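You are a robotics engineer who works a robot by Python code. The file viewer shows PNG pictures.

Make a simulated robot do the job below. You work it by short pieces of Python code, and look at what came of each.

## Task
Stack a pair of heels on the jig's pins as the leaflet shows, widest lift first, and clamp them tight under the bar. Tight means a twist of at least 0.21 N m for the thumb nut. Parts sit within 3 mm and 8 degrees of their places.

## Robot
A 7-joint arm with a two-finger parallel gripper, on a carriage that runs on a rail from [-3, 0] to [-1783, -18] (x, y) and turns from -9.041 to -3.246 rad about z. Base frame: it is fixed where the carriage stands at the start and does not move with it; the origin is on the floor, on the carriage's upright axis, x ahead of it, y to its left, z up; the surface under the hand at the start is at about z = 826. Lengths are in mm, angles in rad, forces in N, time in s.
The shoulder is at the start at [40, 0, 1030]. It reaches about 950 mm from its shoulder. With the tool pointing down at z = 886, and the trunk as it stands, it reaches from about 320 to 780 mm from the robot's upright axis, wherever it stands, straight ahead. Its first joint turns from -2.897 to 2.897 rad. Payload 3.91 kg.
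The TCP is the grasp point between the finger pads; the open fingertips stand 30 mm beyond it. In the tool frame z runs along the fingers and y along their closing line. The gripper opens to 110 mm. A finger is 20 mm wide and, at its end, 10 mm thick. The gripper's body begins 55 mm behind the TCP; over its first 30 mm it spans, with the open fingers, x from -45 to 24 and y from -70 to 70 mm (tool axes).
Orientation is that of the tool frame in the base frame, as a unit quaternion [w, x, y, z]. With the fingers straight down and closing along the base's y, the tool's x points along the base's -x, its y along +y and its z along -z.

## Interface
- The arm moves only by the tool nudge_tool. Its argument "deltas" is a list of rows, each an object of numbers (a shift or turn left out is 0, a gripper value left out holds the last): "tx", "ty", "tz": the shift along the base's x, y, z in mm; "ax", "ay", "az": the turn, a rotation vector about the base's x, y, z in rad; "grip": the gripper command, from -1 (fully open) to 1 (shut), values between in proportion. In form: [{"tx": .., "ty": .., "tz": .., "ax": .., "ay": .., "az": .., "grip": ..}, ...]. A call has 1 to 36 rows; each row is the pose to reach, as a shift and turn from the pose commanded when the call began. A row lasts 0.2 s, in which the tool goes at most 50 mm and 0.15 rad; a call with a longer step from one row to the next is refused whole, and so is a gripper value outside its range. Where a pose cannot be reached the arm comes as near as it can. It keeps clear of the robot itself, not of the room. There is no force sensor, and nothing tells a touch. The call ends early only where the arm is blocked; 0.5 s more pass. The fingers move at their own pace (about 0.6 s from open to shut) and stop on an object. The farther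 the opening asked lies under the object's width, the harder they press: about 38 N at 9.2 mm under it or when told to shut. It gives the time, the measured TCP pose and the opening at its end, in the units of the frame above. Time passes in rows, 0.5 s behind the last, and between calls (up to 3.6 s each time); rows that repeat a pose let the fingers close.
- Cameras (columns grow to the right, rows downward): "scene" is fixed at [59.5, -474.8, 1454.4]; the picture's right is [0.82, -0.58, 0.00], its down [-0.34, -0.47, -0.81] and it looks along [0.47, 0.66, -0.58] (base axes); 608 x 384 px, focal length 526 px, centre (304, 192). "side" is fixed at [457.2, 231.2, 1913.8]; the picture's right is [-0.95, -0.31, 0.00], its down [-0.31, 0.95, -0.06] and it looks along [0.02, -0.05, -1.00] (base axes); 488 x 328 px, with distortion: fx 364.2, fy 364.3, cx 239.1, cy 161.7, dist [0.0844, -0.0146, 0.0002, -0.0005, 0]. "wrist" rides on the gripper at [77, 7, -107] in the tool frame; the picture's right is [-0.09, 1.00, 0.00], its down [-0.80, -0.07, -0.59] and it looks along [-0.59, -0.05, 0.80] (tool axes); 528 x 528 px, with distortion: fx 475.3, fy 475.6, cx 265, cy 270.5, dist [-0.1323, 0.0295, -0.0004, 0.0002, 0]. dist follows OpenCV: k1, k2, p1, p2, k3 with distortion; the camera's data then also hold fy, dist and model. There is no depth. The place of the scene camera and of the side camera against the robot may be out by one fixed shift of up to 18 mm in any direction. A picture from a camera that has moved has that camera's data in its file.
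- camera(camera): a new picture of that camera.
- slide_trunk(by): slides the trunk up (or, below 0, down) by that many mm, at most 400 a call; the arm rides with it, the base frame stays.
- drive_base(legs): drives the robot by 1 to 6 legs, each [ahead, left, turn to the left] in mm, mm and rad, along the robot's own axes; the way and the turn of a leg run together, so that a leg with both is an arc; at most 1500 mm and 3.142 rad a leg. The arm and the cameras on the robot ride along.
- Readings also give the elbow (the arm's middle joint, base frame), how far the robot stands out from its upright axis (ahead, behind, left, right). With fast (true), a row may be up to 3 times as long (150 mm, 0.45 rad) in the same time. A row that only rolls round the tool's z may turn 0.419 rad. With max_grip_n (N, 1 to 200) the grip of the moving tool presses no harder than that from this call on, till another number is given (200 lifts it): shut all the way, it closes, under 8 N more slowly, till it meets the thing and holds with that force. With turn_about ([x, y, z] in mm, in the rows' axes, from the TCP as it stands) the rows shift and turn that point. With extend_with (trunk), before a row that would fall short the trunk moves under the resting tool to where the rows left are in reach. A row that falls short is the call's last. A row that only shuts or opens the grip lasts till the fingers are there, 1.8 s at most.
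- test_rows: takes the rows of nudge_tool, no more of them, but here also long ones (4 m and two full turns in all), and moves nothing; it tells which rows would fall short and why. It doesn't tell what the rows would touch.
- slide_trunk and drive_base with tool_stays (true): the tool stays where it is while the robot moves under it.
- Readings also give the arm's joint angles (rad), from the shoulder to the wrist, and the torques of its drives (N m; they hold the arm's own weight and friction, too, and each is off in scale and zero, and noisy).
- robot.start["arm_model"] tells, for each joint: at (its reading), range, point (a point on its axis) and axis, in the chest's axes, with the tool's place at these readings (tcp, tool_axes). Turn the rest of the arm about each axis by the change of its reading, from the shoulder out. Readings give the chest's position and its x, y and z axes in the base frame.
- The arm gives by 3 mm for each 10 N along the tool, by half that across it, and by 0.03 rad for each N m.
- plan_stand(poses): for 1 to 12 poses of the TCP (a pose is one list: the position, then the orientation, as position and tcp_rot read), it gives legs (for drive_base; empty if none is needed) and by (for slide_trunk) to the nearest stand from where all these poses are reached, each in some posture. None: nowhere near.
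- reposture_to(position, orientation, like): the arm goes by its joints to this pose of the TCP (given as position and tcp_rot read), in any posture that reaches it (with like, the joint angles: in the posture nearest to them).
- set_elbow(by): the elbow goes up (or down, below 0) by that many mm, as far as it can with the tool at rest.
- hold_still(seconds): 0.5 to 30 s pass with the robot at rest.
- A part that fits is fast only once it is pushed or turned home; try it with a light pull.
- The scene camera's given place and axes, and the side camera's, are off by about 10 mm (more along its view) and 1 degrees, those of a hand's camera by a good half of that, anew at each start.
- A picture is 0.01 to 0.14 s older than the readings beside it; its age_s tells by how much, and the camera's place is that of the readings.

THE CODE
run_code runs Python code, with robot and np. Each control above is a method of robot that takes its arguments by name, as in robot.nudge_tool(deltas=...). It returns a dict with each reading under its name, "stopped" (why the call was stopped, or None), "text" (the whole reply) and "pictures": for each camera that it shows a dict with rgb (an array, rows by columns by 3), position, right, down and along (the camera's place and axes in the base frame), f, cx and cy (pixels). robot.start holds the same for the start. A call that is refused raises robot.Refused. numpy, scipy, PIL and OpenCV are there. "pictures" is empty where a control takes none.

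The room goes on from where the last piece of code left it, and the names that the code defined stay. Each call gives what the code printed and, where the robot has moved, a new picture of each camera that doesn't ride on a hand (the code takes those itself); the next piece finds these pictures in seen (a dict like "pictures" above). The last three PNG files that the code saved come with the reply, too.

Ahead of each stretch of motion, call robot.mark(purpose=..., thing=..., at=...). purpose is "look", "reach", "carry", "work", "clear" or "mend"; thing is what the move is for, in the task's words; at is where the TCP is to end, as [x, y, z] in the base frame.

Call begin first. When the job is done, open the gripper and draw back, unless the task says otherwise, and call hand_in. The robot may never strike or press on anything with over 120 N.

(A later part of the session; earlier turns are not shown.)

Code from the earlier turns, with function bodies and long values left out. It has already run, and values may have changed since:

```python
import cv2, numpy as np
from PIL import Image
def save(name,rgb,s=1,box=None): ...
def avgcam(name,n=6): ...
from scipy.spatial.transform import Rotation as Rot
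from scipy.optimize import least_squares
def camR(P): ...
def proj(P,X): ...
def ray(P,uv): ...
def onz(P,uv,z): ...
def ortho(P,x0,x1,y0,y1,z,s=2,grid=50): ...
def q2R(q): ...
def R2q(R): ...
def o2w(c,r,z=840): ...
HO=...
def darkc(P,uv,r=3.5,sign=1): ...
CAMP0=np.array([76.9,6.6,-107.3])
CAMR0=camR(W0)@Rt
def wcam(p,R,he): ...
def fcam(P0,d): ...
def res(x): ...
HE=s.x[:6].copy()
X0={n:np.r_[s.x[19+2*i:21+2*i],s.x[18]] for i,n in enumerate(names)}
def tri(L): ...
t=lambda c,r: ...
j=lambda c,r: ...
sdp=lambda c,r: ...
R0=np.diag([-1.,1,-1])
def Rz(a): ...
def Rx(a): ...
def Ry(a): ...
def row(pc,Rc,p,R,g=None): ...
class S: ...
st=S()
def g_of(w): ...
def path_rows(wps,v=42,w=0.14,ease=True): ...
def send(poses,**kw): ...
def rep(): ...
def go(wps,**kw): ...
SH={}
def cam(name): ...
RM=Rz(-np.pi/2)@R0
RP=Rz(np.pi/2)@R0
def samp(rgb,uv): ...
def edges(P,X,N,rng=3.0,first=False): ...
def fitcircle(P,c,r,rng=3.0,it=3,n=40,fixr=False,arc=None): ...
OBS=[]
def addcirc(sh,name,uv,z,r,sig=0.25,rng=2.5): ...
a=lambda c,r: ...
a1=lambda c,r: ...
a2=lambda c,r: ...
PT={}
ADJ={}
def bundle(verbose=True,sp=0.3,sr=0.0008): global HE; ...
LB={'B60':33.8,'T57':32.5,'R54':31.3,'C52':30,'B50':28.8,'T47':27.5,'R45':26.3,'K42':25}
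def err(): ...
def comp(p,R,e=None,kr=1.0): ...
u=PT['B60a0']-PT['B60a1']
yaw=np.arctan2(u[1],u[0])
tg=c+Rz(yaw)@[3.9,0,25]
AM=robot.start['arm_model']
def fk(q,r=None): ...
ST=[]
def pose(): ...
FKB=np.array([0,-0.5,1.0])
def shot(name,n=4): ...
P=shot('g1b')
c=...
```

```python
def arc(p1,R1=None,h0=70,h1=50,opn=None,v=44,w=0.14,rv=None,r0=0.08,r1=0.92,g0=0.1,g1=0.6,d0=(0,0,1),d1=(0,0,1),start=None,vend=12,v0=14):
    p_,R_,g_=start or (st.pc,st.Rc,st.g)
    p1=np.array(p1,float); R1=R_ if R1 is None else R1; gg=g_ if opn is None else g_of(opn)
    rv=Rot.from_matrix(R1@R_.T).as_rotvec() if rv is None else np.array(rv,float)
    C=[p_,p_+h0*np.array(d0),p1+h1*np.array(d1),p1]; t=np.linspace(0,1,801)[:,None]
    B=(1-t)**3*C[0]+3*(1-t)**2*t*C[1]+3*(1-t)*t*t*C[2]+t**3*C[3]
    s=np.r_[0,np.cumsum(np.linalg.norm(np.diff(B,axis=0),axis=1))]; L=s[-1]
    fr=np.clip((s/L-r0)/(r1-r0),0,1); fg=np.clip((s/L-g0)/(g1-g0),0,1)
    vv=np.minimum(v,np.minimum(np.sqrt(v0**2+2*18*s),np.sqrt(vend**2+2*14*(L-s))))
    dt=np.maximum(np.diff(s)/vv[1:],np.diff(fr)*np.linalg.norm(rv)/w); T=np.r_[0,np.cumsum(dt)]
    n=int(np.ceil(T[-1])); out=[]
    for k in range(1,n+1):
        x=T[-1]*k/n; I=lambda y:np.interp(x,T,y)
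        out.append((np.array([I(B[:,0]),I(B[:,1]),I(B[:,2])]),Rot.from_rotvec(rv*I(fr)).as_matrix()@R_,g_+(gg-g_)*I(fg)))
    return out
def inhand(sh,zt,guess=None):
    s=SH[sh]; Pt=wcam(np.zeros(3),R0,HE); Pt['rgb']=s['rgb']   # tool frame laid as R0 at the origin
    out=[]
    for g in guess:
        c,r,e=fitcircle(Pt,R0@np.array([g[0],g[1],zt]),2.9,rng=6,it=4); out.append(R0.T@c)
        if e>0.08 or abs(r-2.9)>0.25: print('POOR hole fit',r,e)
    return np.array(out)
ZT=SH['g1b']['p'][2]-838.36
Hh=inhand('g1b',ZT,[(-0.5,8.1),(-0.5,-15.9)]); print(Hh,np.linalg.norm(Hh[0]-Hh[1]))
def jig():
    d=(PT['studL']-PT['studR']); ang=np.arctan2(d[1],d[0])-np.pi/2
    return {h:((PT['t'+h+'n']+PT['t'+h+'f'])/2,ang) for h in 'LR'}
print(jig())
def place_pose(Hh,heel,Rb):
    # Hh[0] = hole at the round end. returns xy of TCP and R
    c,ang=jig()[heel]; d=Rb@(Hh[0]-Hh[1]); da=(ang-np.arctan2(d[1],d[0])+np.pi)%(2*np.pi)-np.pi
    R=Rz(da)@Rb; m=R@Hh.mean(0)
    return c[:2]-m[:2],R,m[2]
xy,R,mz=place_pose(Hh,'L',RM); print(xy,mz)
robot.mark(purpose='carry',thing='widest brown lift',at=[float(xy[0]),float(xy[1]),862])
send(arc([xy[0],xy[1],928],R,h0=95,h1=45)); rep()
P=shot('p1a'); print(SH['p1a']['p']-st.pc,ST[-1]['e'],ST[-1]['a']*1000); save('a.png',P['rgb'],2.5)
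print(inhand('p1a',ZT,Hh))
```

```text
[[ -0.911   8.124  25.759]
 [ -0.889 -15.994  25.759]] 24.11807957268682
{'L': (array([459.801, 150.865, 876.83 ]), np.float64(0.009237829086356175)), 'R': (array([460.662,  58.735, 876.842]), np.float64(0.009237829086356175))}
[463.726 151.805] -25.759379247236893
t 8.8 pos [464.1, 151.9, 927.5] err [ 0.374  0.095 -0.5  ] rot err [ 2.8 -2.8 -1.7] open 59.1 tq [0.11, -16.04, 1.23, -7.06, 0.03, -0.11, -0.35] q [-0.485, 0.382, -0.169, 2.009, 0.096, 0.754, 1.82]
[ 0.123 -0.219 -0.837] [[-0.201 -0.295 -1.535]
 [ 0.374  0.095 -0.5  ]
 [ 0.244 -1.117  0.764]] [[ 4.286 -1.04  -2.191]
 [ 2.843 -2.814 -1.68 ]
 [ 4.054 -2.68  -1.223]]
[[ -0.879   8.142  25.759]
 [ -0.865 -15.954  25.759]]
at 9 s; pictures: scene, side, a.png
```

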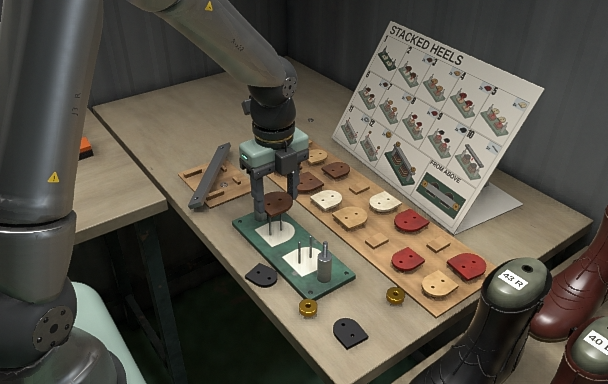

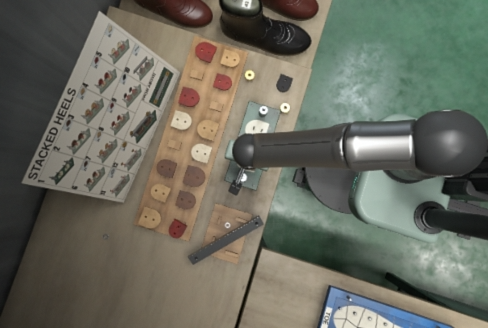

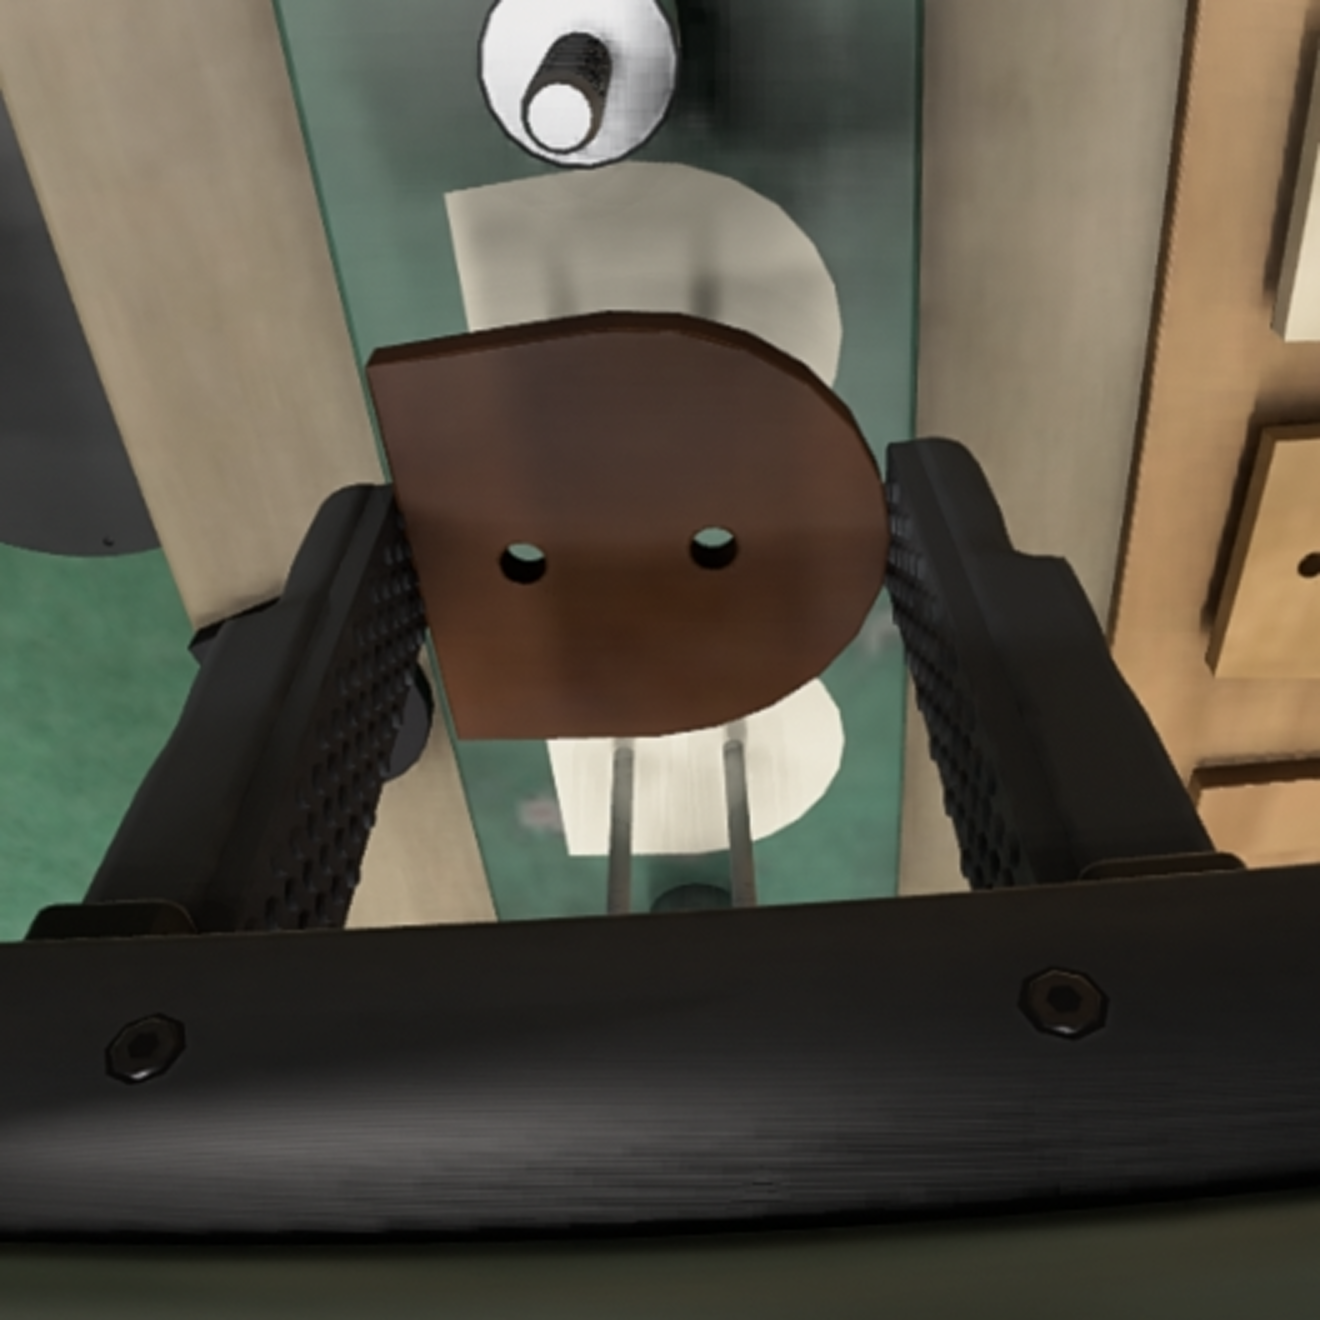

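```python
def camadj(sh):
    s=SH[sh]; d=ADJ.get(sh,np.zeros(6)); P=wcam(s['p']+d[:3],Rot.from_rotvec(d[3:]).as_matrix()@s['R'],HE); P['rgb']=s['rgb']; return P
P=cam('p1a')
c,r,e=fitcircle(P,PT['studL'],3.0,rng=4); print(c-PT['studL'],r,e); OBS.append(('p1a','studL',proj(P,c),0.25))
c,r,e=fitcircle(P,PT['postL'],11.4,rng=4,arc=(np.radians(135),np.radians(405))); print(c-PT['postL'],r,e); OBS.append(('p1a','postL',proj(P,c),0.4))
for n in ['T57b1']:
    c,r,e=fitcircle(P,PT[n],2.85,rng=3); print(n,c-PT[n],r,e)
def overlay(sh,pts,box,s=8,name='f.png',gam=0.7):
    P=camadj(sh); im=cv2.resize(np.ascontiguousarray(P['rgb'][box[1]:box[3],box[0]:box[2]]),None,fx=s,fy=s,interpolation=cv2.INTER_CUBIC); im=(255*(im/255.)**gam).astype(np.uint8)
    for uv in proj(P,np.array(pts)): cv2.circle(im,tuple(int(v) for v in (uv-np.array(box[:2])+.5)*s),2,(255,0,0),-1)
    if name: Image.fromarray(im).save(name)
    return im
def ring(c,r,n=16): th=np.arange(n)*2*np.pi/n; return [np.array(c)+r*np.array([np.cos(t),np.sin(t),0]) for t in th]
overlay('p1a',sum([ring(PT[n]+[0,0,dz],2,8) for n in('bRn','bRf') for dz in (0,25)],[]),(200,270,350,380))
overlay('p1a',ring(PT['studL'],3)+ring(PT['postL'],11.4),(170,0,320,100),name='f2.png')
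```

```text
[0.946 0.174 0.   ] 2.996374907703105 0.020652756798512167
[0.942 0.247 0.   ] 11.311057477585939 0.03130551509906776
T57b1 [1.348 0.164 0.   ] 2.895901236644925 0.05551743146117498
at 9 s; pictures: f.png, f2.png
```

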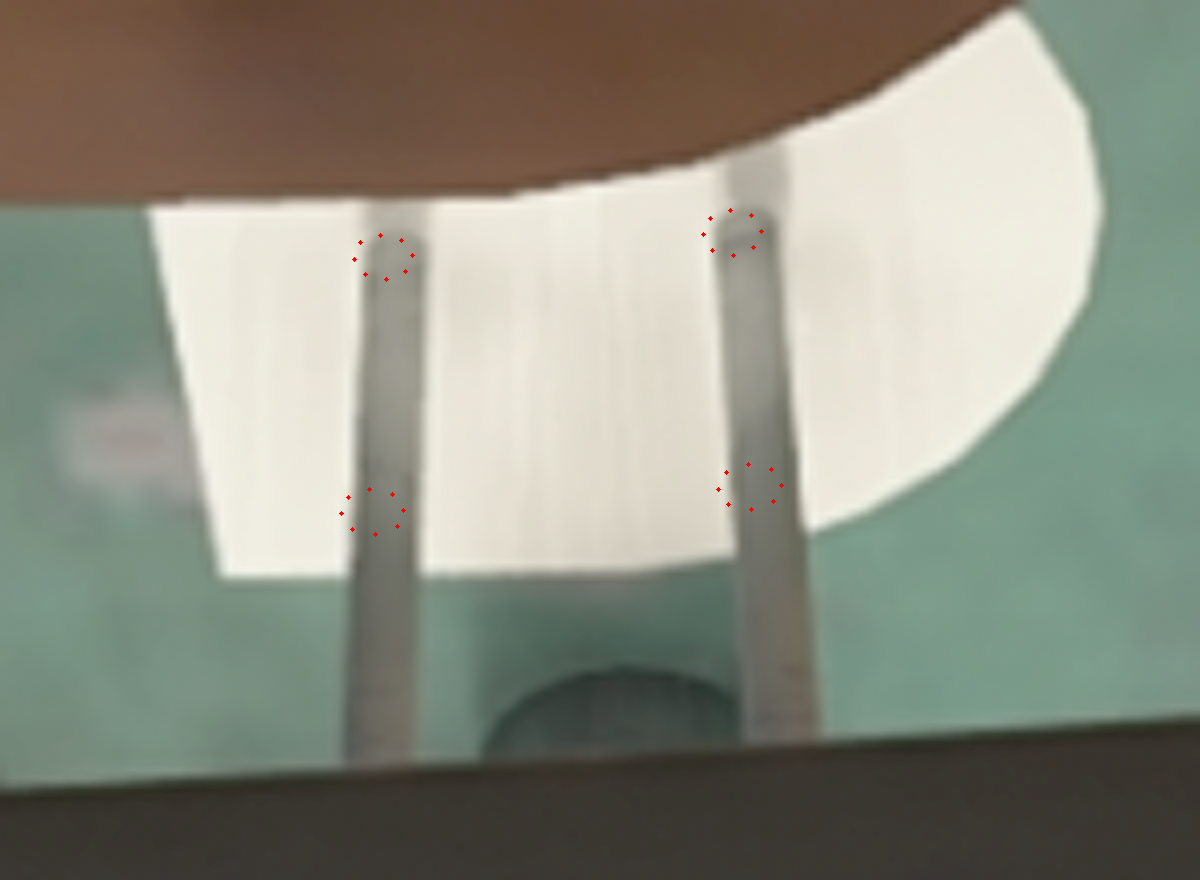

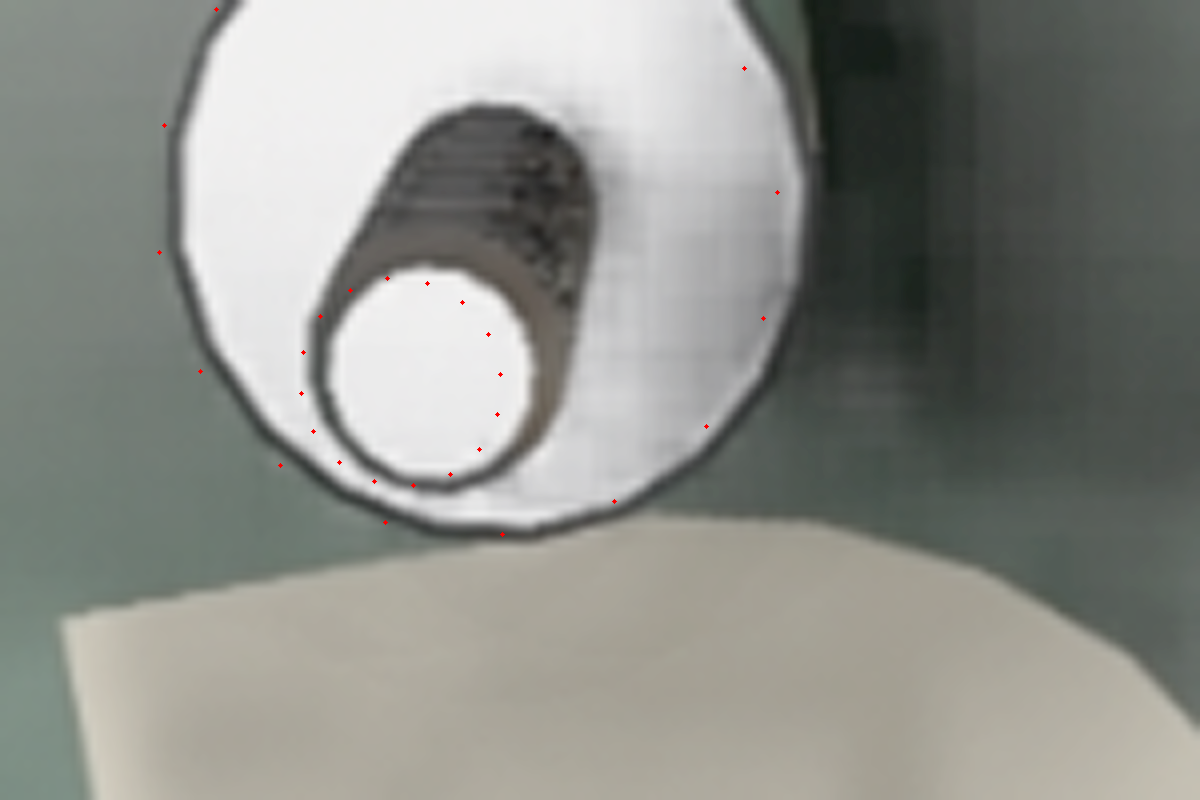

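```python
OBS.append(('p1a','bRn',np.array([200+395/8-.5,270+255/8-.5]),0.5)); OBS.append(('p1a','bRf',np.array([200+746/8-.5,270+230/8-.5]),0.5))
OBS.append(('p1a','T57b1',proj(P,c),0.4))
s=bundle(sp=0.55,sr=0.0012)
def locate(sh,feats=None,quiet=False):
    """pose of the tool against the jig, from stud tips and post tops"""
    s=SH[sh]; P=cam(sh); ob=[]
    for n,r in (('studL',3.0),('studR',3.0),('postL',11.35),('postR',11.35)):
        if feats and n not in feats: continue
        uv=proj(P,PT[n]); loc=s['R'].T@(PT[n]-s['p'])
        if not(8<uv[0]<520 and 8<uv[1]<358) or ((PT[n]-P['position'])@P['along'])<0: continue
        c,rr,e=fitcircle(P,PT[n],r,rng=4)
        ok=abs(rr-r)<(0.15 if r<5 else 0.25) and e<0.07 and np.linalg.norm(c-PT[n])<2.5
        if not quiet: print('  ',n,c-PT[n],round(rr,2),round(e,3),ok)
        if ok: ob.append((PT[n],proj(P,c),0.35 if r<5 else 0.6))
    def res(d):
        Q=wcam(s['p']+d[:3],Rot.from_rotvec(d[3:]).as_matrix()@s['R'],HE)
        return np.concatenate([(proj(Q,X)-uv)/sg for X,uv,sg in ob]+[d[:3]/0.6,d[3:]/0.0012])
    d=least_squares(res,np.zeros(6),x_scale=[1,1,1,.001,.001,.001]).x; ADJ[sh]=d
    return s['p']+d[:3],Rot.from_rotvec(d[3:]).as_matrix()@s['R'],len(ob)
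def tpose(sh):
    s=SH[sh]; d=ADJ.get(sh,np.zeros(6)); return s['p']+d[:3],Rot.from_rotvec(d[3:]).as_matrix()@s['R']
def offs(sh,Hh,heel):
    p,R=tpose(sh); Hw=p+Hh@R.T
    return Hw[:,:2]-np.array([PT['t'+heel+'f'][:2],PT['t'+heel+'n'][:2]]),Hw[:,2].mean()-5.8-(PT['tLn'][2]+2)
ZT=25.45; Hh=inhand('p1a',ZT,Hh); print(Hh,np.linalg.norm(Hh[0]-Hh[1]))
print(offs('p1a',Hh,'L'))
```

```text
HE [-1.718  2.021  4.997] [-0.555 -4.407  1.311] sd [0.482 0.264 0.741] [1.301 1.276 1.608] fing [ 0.741 -0.268] zl 838.5632954455479 0.906108487570457 cost 13.918135675850412 101
A2 [-0.046  0.306  0.079] [ 0.19  -0.389 -0.355]
W0 [ 0.216 -0.239 -0.249] [-0.192  0.087  0.031]
h1 [0.279 0.094 0.426] [-0.102  0.094  0.376]
p1a [-0.594 -0.145 -0.2  ] [-0.272  0.187 -0.229]
bLf [472.177 150.963 830.432] [0.426 0.497 0.9  ]
bLn [448.184 150.795 830.426] [0.429 0.516 0.9  ]
bRf [473.025  58.918 830.418] [0.449 0.55  0.898]
bRn [449.021  58.742 830.427] [0.452 0.562 0.897]
postL [459.701 204.759 879.91 ] [0.417 0.489 0.848]
postR [461.541   4.899 879.917] [0.475 0.578 0.845]
scLf [497.719 218.675 830.813] [0.477 0.581 1.115]
scLn [420.995 217.137 830.813] [0.609 0.543 1.115]
scRf [499.893  -7.934 830.813] [0.584 0.698 1.106]
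scRn [423.704  -8.534 830.813] [0.656 0.886 1.115]
studL [459.699 204.756 910.277] [0.415 0.489 0.825]
studR [461.544   4.901 910.276] [0.476 0.578 0.834]
tLf [472.183 150.959 876.781] [0.424 0.496 0.872]
tLn [448.186 150.793 876.765] [0.426 0.515 0.873]
tRf [473.023  58.911 876.789] [0.448 0.549 0.872]
tRn [449.023  58.742 876.78 ] [0.449 0.56  0.871]
[[ -0.698   8.121  25.45 ]
 [ -0.678 -15.863  25.45 ]] 23.983276092347797
(array([[-0.757, -0.068],
       [-0.743, -0.074]]), np.float64(16.939152792258596))
at 9 s; pictures: none, as the robot has not moved
```

```python
go([dict(p=st.pc+[0.75,0.07,-15],n=2)])
P=shot('p1b'); print(ST[-1]['e']); locate('p1b'); print(ADJ['p1b'][:3],tpose('p1b')[0]-st.pc); print(offs('p1b',Hh,'L')); save('a.png',P['rgb'],2)
```

```text
t 9.6 pos [465.3, 152.2, 912.6] err [ 0.824  0.325 -0.4  ] rot err [ 4.3 -1.4 -1.7] open 59.1 tq [-0.03, -16.74, 1.18, -6.64, -0.03, -0.13, -0.31] q [-0.482, 0.412, -0.166, 2.014, 0.103, 0.723, 1.813]
[[-0.493 -0.942  0.599]
 [ 0.824  0.325 -0.4  ]
 [ 0.393 -0.961  0.965]]
   studL [-0.283 -0.721  0.   ] 2.99 0.022 True
   postL [-0.351 -0.722  0.   ] 11.28 0.049 True
[ 0.269  0.683 -0.145] [ 0.487  0.339 -0.077]
(array([[0.911, 0.718],
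       [0.925, 0.691]]), np.float64(2.905551615632362))
at 10 s; pictures: scene, side, a.png
```

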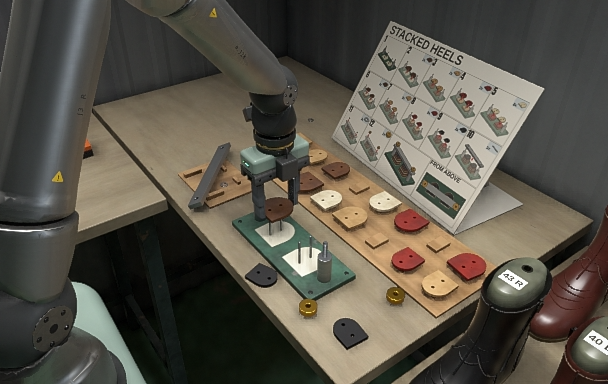

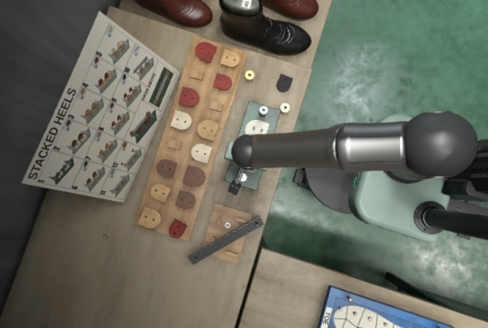

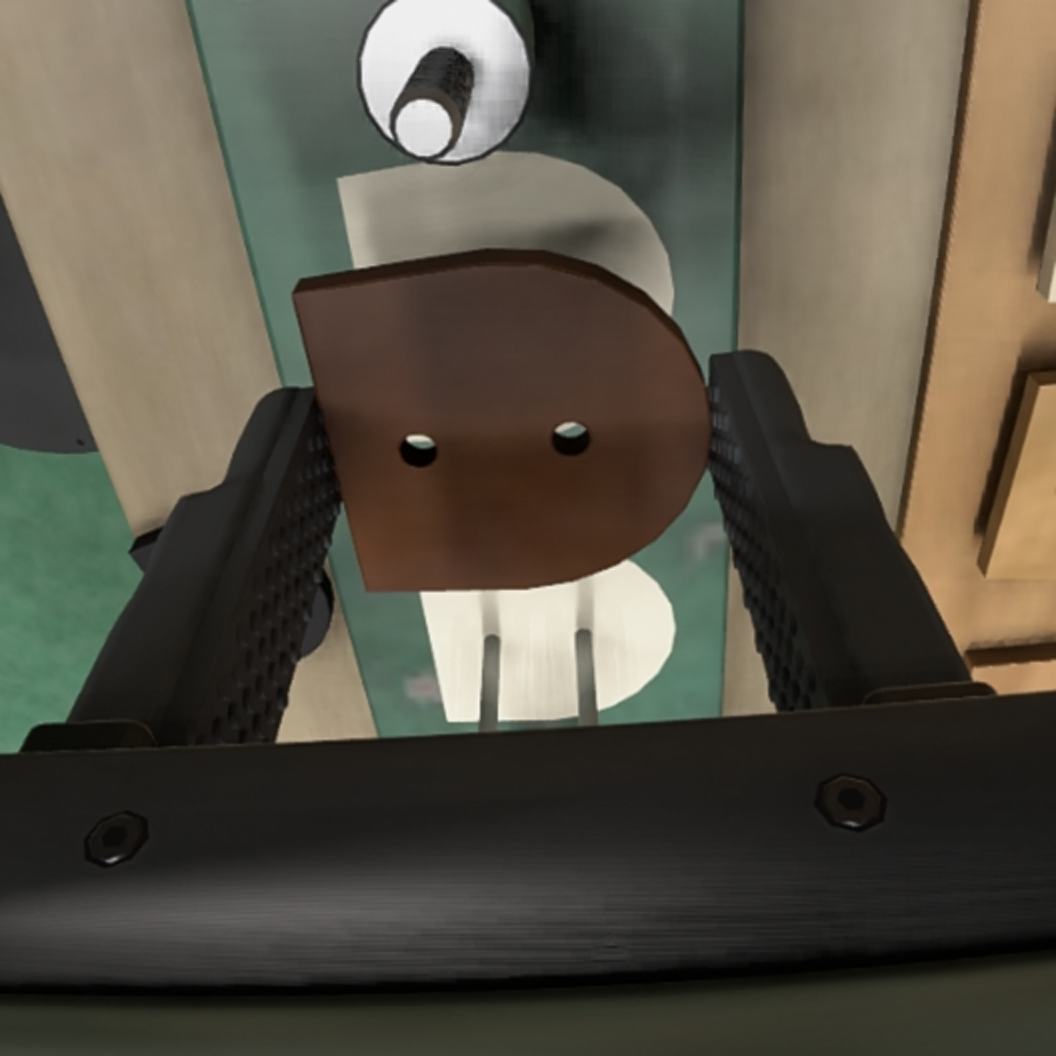

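```python
go([dict(p=st.pc+[-0.8,-0.6,-2],n=1),dict(p=st.pc+[-0.8,-0.6,-14],n=2)])
P=shot('p1c'); print(ST[-1]['e']); locate('p1c'); print(ADJ['p1c'][:3],tpose('p1c')[0]-st.pc); print(offs('p1c',Hh,'L')); save('a.png',P['rgb'],5,(130,110,400,330))
```

```text
t 10.6 pos [464.8, 150.8, 899.8] err [ 1.124 -0.475  0.8  ] rot err [ 2.8  0.  -1.7] open 59.1 tq [0.1, -16.63, 1.38, -6.51, 0.01, -0.08, -0.34] q [-0.476, 0.436, -0.162, 2.026, 0.112, 0.686, 1.806]
[[ 1.001  0.05  -1.237]
 [ 1.124 -0.475  0.8  ]
 [ 0.786 -1.498  1.021]]
   studL [ 0.409 -0.476  0.   ] 3.0 0.014 True
   postL [ 0.374 -0.463  0.   ] 11.34 0.044 True
[-0.4    0.459 -0.043] [ 0.598  0.065 -0.206]
(array([[ 0.22 , -0.16 ],
       [ 0.234, -0.167]]), np.float64(-11.223398779702734))
at 11 s; pictures: scene, side, a.png
```

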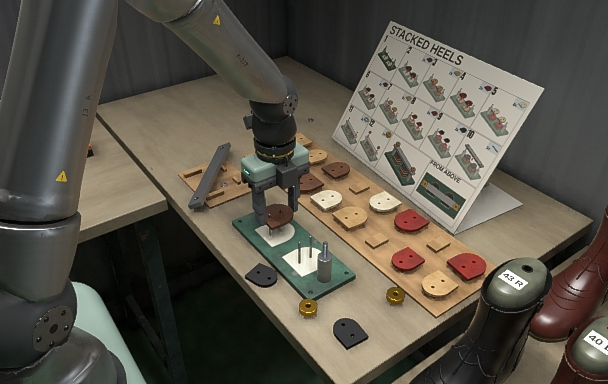

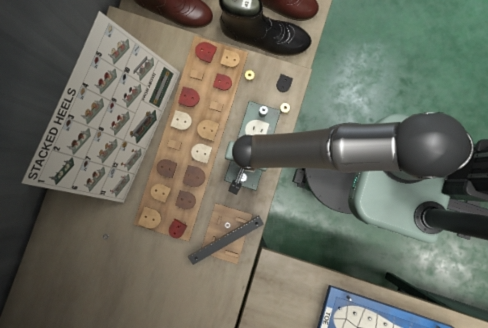

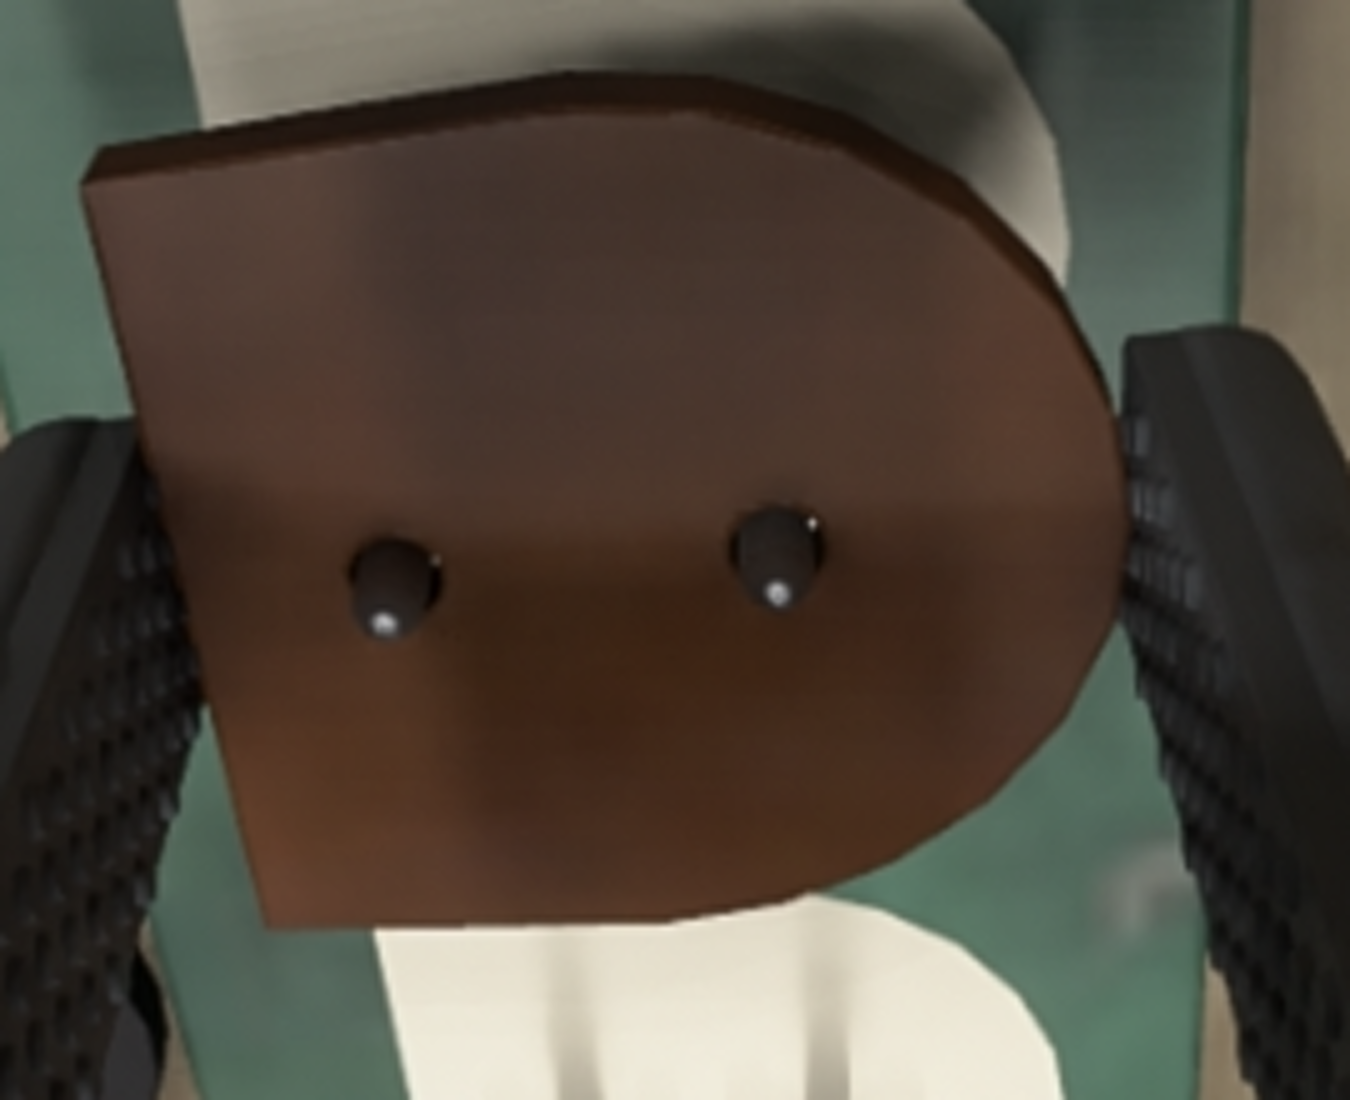

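```python
go([dict(p=st.pc+[-0.2,0.15,-30],n=2),dict(p=st.pc+[-0.2,0.15,-37.2],n=1)])
P=shot('p1d'); print(ST[-1]['e']); locate('p1d'); print(ADJ['p1d'][:3],tpose('p1d')[0]); print(offs('p1d',Hh,'L')); save('a.png',P['rgb'],2.5)
```

```text
t 11.4 pos [464.7, 151.1, 861.9] err [ 1.224 -0.325  0.1  ] rot err [ 1.4  1.4 -1.7] open 59.1 tq [0.2, -16.03, 1.39, -5.18, -0.09, -0.27, -0.3] q [-0.464, 0.511, -0.148, 2.039, 0.133, 0.6, 1.785]
[[ 1.493  0.427  1.009]
 [ 1.224 -0.325  0.1  ]
 [ 1.349 -1.281  1.151]]
   studL [0.319 0.465 0.   ] 2.97 0.013 True
   postL [0.299 0.467 0.   ] 11.31 0.046 True
[-0.276 -0.41   0.141] [464.556 150.874 862.403]
(array([[ 0.488, -0.648],
       [ 0.502, -0.664]]), np.float64(-47.6120357561216))
at 11 s; pictures: scene, side, a.png
```

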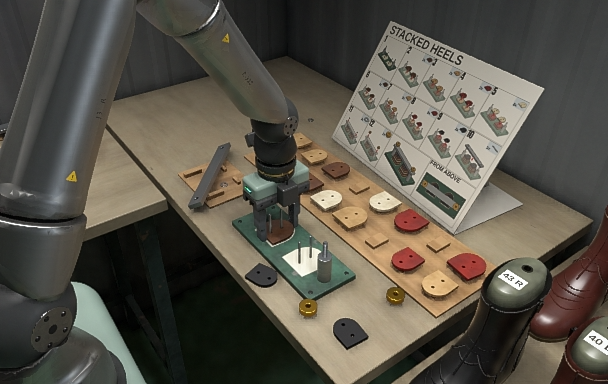

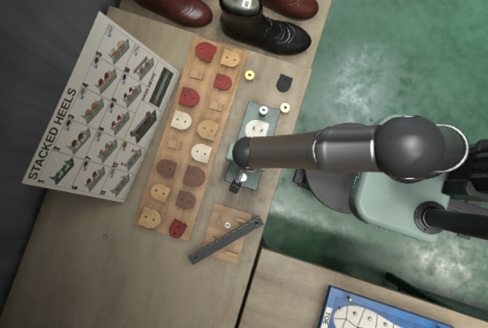

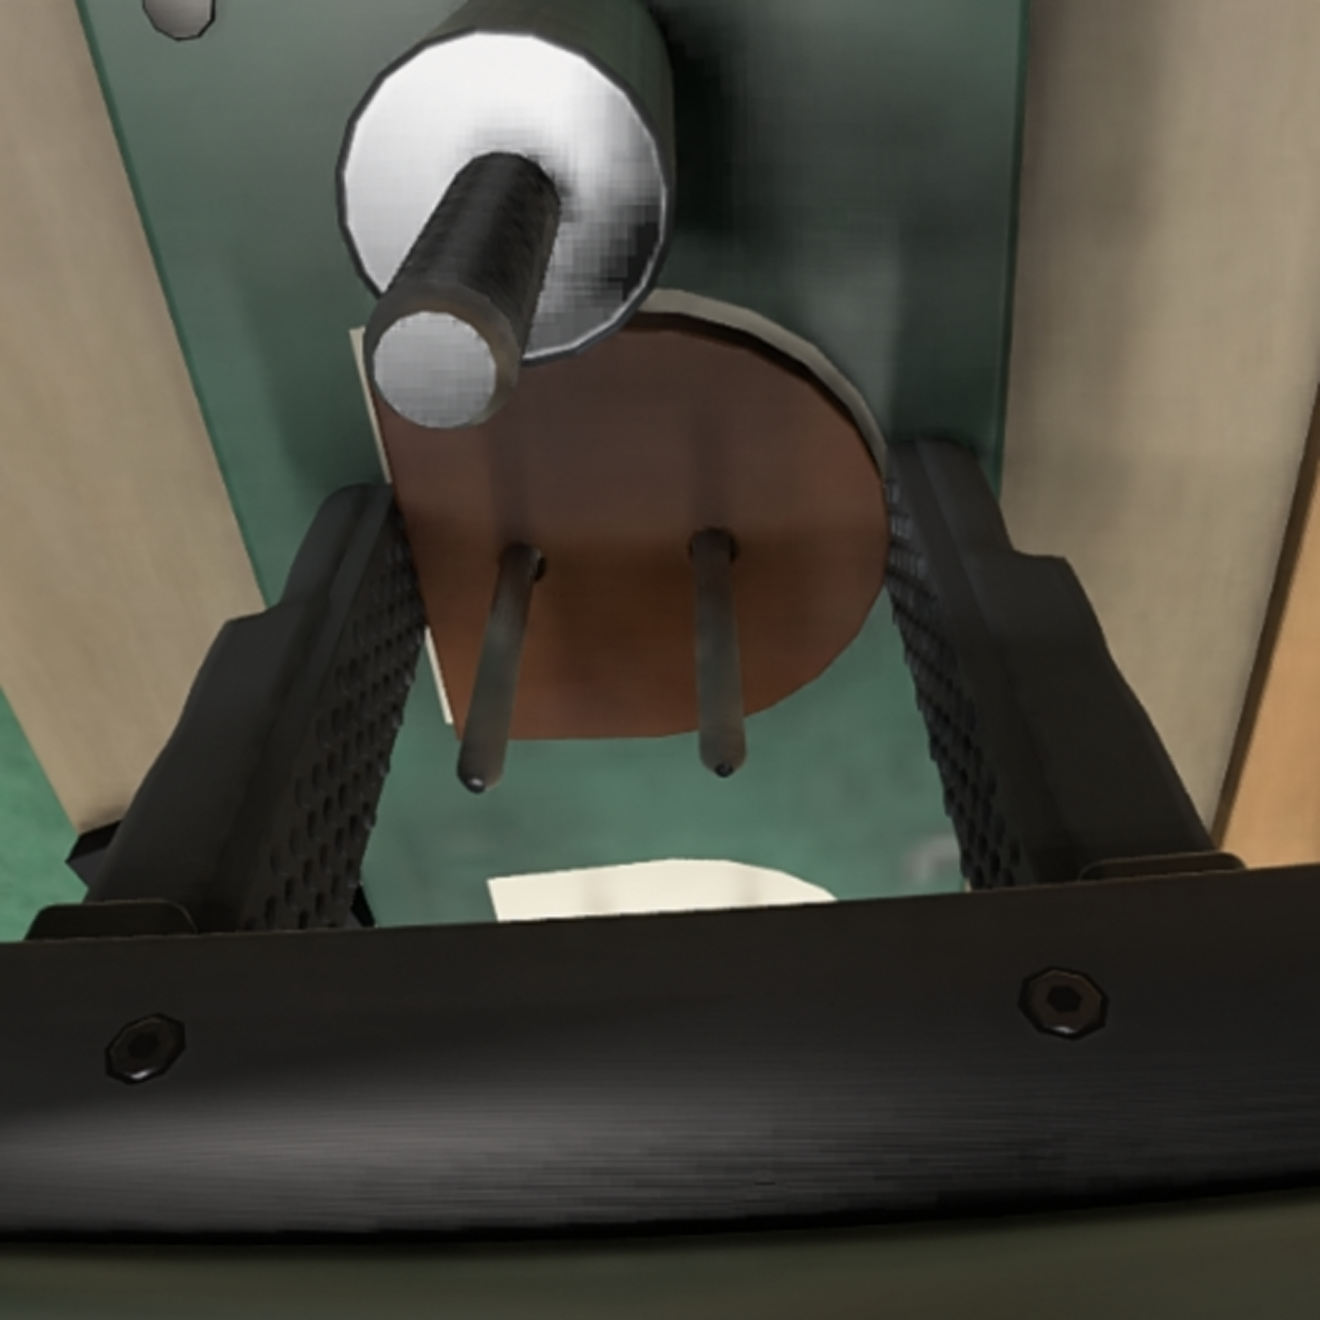

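```python
def boxd(Q,lo,hi):
    d=np.maximum(np.array(lo)-Q,Q-np.array(hi)); return np.linalg.norm(np.maximum(d,0),axis=-1)+np.minimum(d.max(-1),0)
def obst():
    L=[]
    for n in ('tLn','tLf','tRn','tRf'): L+=[(*PT[n][:2],z,2.2) for z in np.arange(832,878.1,4.6)]
    for n in ('studL','studR'): L+=[(*PT[n][:2],z,4) for z in np.arange(882,908,3.6)]+[(*PT[n][:2],z,12) for z in np.arange(835,876,5)]
    return np.array(L+EXTRA)
EXTRA=[]
def clearance(poses,held=None,skip=0,skipend=0):
    O=obst(); pp=[(st.pc,st.Rc,st.g)]+list(poses); out=[]
    for (p,R,g),(p2,R2,g2) in zip(pp[:-1],pp[1:]):
        m=1e9
        for s in (.25,.5,.75,1):
            pm=p+(p2-p)*s; Rm=Rot.from_rotvec(s*Rot.from_matrix(R2@R.T).as_rotvec()).as_matrix()@R; w=27.5*(1-(g+(g2-g)*s))
            if held: w=max(w,held[1][1])
            Q=(O[:,:3]-pm)@Rm; Qa=Q.copy(); Qa[:,1]=np.abs(Q[:,1])
            d=np.minimum(boxd(Qa,[-10.5,w,8],[10.5,w+11,30]),boxd(Qa,[-13,w,-55],[13,w+22,8]))
            d=np.minimum(d,boxd(Q,[-45,-70,-110],[24,70,-55])); d=np.minimum(d,boxd(Q,[40,-25,-135],[100,35,-85]))
            if held: d=np.minimum(d,boxd(Q,*held))
            m=min(m,(d-O[:,3]).min())
        out.append(round(float(m),1))
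    return out
ZL=838.5; TH=6.0
LIFT={}
for n in HO:
    h=[PT.get(n+k,X0[n+k]+[-1,0,1.5]) for k in '01']
    rnd_far=n in ('T47a','B50a','B60a','R54b','C52b','T57b')
    LIFT[n]=np.array(h if rnd_far else h[::-1]); LIFT[n][:,2]=ZL
def grasp_pose(n,Rb,depth=5.0):
    h=LIFT[n]; u=h[0]-h[1]; u/=np.linalg.norm(u); c=h.mean(0)+u*(LB[n[:3]]-26)/2
    y=Rb[:,1]; da=np.arctan2(u[1],u[0])-np.arctan2(y[1],y[0]); da=(da+np.pi/2)%np.pi-np.pi/2
    R=Rz(da)@Rb
    return c-[0,0,depth]-R@[0,0,30.],R
def slowend(poses,p1,n=2):
    p,R,g=poses[-1]; return poses+[(p+(np.array(p1)-p)*k/n,R,g) for k in range(1,n+1)]
def release_rows(opn,up=None):
    return [(st.pc.copy(),st.Rc.copy(),g_of(opn))]
def approach(n,Rb,rel=None,rise=45,h0=60,h1=70,hover=20,rv=None,r0=0.1,r1=0.9,dry=False):
    tg,R=grasp_pose(n,Rb); L=26+LB[n[:3]]
    if rel:
        robot.mark(purpose='clear',thing=rel[1],at=[float(v) for v in st.pc+[0,0,rise]])
        rows=[(st.pc.copy(),st.Rc.copy(),g_of(rel[0]))]; g=g_of(rel[0])
        k=int(np.ceil(rise/30)); rows+=[(st.pc+[0,0,rise*(i/k)**1.3],st.Rc.copy(),g) for i in range(1,k+1)]
    else: rows=[]
    start=rows[-1] if rows else None
    rows2=slowend(arc(tg+[0,0,hover+6],R,h0=h0,h1=h1,opn=L+11,start=start,v0=30 if rel else 14,rv=rv,r0=r0,r1=r1,w=0.147,g0=.3,g1=.8),tg+[0,0,hover],1)
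    cl=clearance(rows+rows2); print('clear',cl)
    if dry: return
    assert min(cl)>5
    robot.mark(purpose='reach',thing=DESC[n[:3]],at=[float(v) for v in tg])
    send(rows+rows2); rep()
DESC={'B60':'widest brown lift','T57':'wide tan lift','R54':'wide red lift','C52':'cream lift','B50':'narrow brown lift','T47':'narrow tan lift','R45':'narrow red lift','K42':'black top lift'}
def seelift(n,tag='h',rng=6):
    P=shot(n+tag); out=[]
    for h in LIFT[n]:
        c,r,e=fitcircle(P,h,2.9,rng=rng,it=4); out.append(c); print('  hole',c-h,round(r,2),round(e,3))
        assert abs(r-2.9)<0.3 and e<0.1
    out=np.array(out); print('  spacing',np.linalg.norm(out[0]-out[1]),'err',SH[n+tag]['p']-st.pc); LIFT[n]=out
    return P
approach('B60b',RM,rel=(70,'widest brown lift'),dry=True)
```

```text
clear [10.6, 17.5, 17.5, 14.8, 10.1, 12.3, 39.0, 60.2, 68.6, 67.1]
at 11 s; pictures: none, as the robot has not moved
```

```python
approach('B60b',RM,rel=(70,'widest brown lift'),h0=75)
P=seelift('B60b'); save('a.png',P['rgb'],2)
```

```text
clear [10.6, 17.5, 17.5, 15.8, 15.4, 15.2, 40.9, 59.9, 68.6, 67.1]
t 14.0 pos [593.4, 244.1, 882.1] err [ 0.277 -1.378 -1.4  ] rot err [ 1.4  1.4 -0.9] open 69.9 tq [0.24, -23.87, 0.95, -7.5, -0.03, -0.16, -0.34] q [-0.497, 0.785, -0.127, 1.431, 0.115, 0.934, 1.901]
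  hole [0.109 0.123 0.   ] 2.99 0.015
  hole [0.201 0.114 0.   ] 2.96 0.018
  spacing 24.088694141601298 err [ 0.15  -0.377 -1.109]
at 14 s; pictures: scene, side, a.png
```

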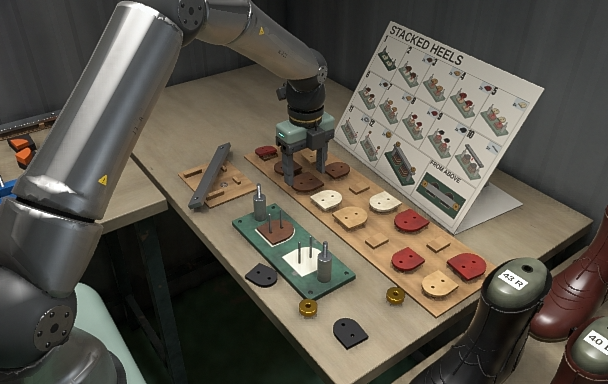

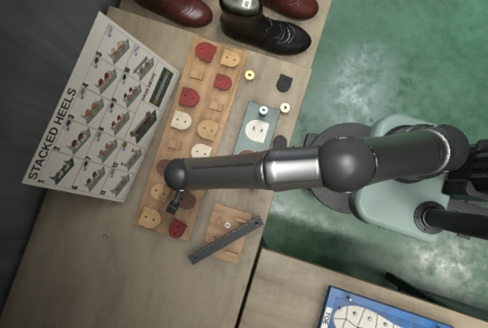

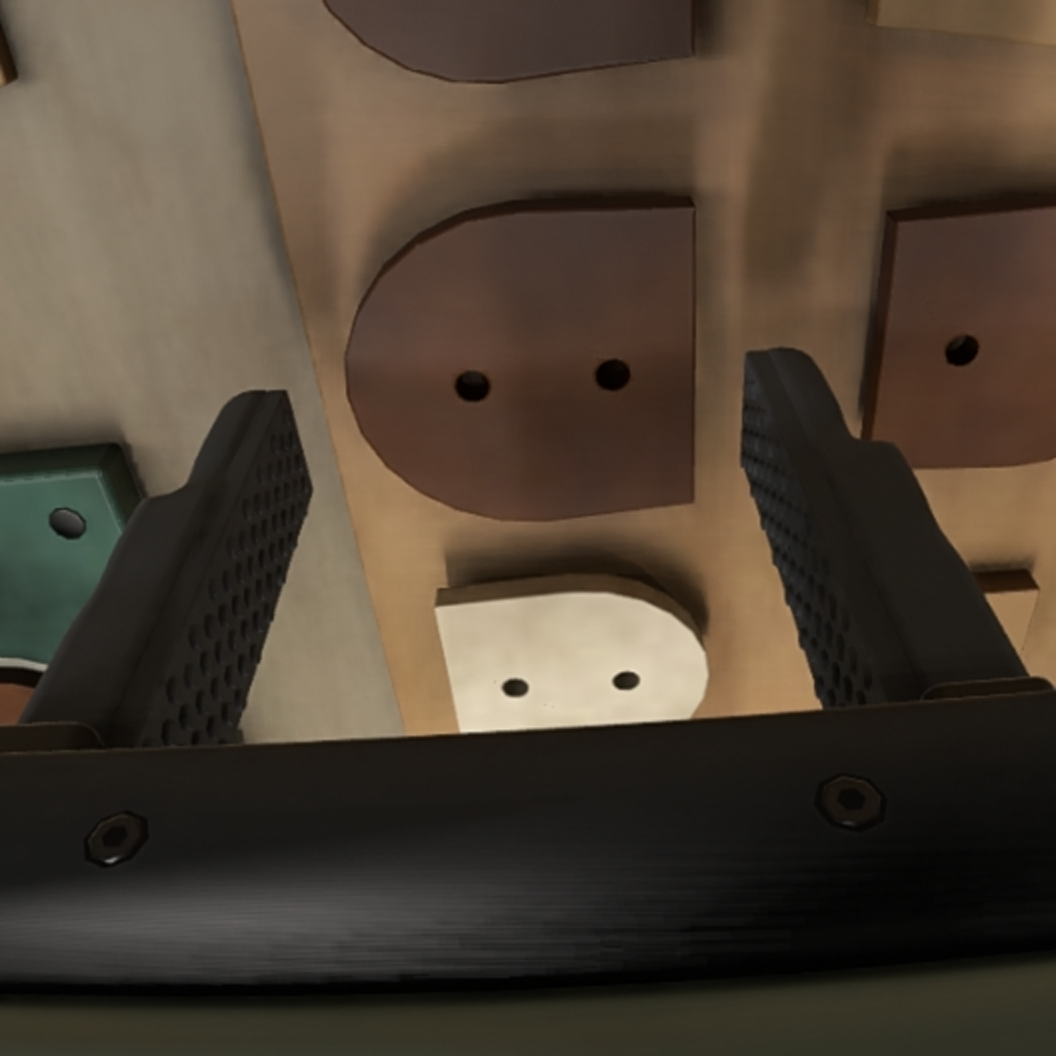

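```python
def grasp(n,depth=5.0,Rb=None,sq=8):
    tg,R=grasp_pose(n,st.Rc if Rb is None else Rb,depth)
    if Rb is None: R=Rz(np.arctan2(R[1,1],R[0,1])-np.pi/2)@R0
    tg=grasp_pose(n,R,depth)[0]
    p,Rm=pose(); e=p-st.pc; L=26+LB[n[:3]]; t=tg-0.8*e
    go([dict(p=t+[0,0,8],R=R),dict(p=t+[0,0,1.5]),dict(p=t),dict(open=L-sq)])
    P=shot(n+'g'); s=SH[n+'g']; print('  off',s['p']-tg)
    return P
def heldholes(n,sh=None,zt=None,guess=None):
    s=SH[sh or n+'g']
    if guess is None:
        guess=(LIFT[n]-s['p'])@s['R']; guess[:,1]+=np.sign(guess[0,1]-guess[1,1])*(-(LB[n[:3]]-26)/2)-guess[:,1].mean()
    z1=guess[:,2].mean() if zt is None else zt
    H=inhand(sh or n+'g',z1,guess); sp=np.linalg.norm(H[0]-H[1])
    z2=z1+(24.04/sp-1)*(z1+102.3)
    if zt is None: H=inhand(sh or n+'g',0.5*z1+0.5*z2,H)
    print('  zt pose %.2f spacing %.2f'%(z1,z2),'holes',H.ravel())
    return H
P=grasp('B60b'); Hh=heldholes('B60b'); save('a.png',P['rgb'],2)
def carry(n,Hh,heel,Rb,h0=110,h1=75,gap=4,rv=None,dry=False,r0=0.1,r1=0.85,thk=6.0):
    xy,R,mz=place_pose(Hh,heel,Rb); z=PT['tLn'][2]+2+gap+thk-mz
    if rv is not None:
        a=Rot.from_matrix(R@st.Rc.T).as_rotvec()
        rv=a if np.dot(a,rv)>0 else a*(1-2*np.pi/np.linalg.norm(a))
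    tg=np.r_[xy,z]-ERRP.get((heel,int(np.sign(R[1,0]))),np.array([0.5,0.1,-0.2]))
    rows=slowend(arc(tg+[0,0,8],R,h0=h0,h1=h1,rv=rv,r0=r0,r1=r1,w=0.147),tg,2)
    L=26+LB[n[:3]]; W=L/2+0.5; zt=Hh[:,2].mean()
    cl=clearance(rows,held=([-W,-L/2,zt],[W,L/2,zt+6])); print('clear',cl)
    if dry: return
    assert min(cl[:-3])>5
    robot.mark(purpose='carry',thing=DESC[n[:3]],at=[float(xy[0]),float(xy[1]),float(830.4+6*(NST[heel]+1)-mz)])
    send(rows); rep()
ERRP={}; NST={'L':1,'R':0}
carry('B60b',Hh,'R',RP,rv=[0,0,1],dry=True)
```

```text
t 15.5 pos [592.5, 244.7, 863.8] err [-0.658 -1.2   -0.587] rot err [ 1.4  1.4 -0.5] open 59.1 tq [-0.08, -24.04, 0.83, -7.4, -0.04, -0.02, -0.29] q [-0.497, 0.813, -0.126, 1.436, 0.119, 0.901, 1.899]
  off [-0.108  0.078  0.247]
  zt pose 25.24 spacing 25.31 holes [-0.386 -8.221 25.275 -0.38  15.813 25.275]
clear [61.8, 68.7, 68.8, 66.2, 63.0, 62.8, 60.4, 58.4, 58.2, 59.3, 58.1, 51.5, 46.2, 45.6, 47.4, 49.4, 52.1, 54.9, 55.8, 54.4, 52.4, 48.9, 44.5, 23.0, 10.8, 6.8, 2.8]
at 16 s; pictures: scene, side, a.png
```

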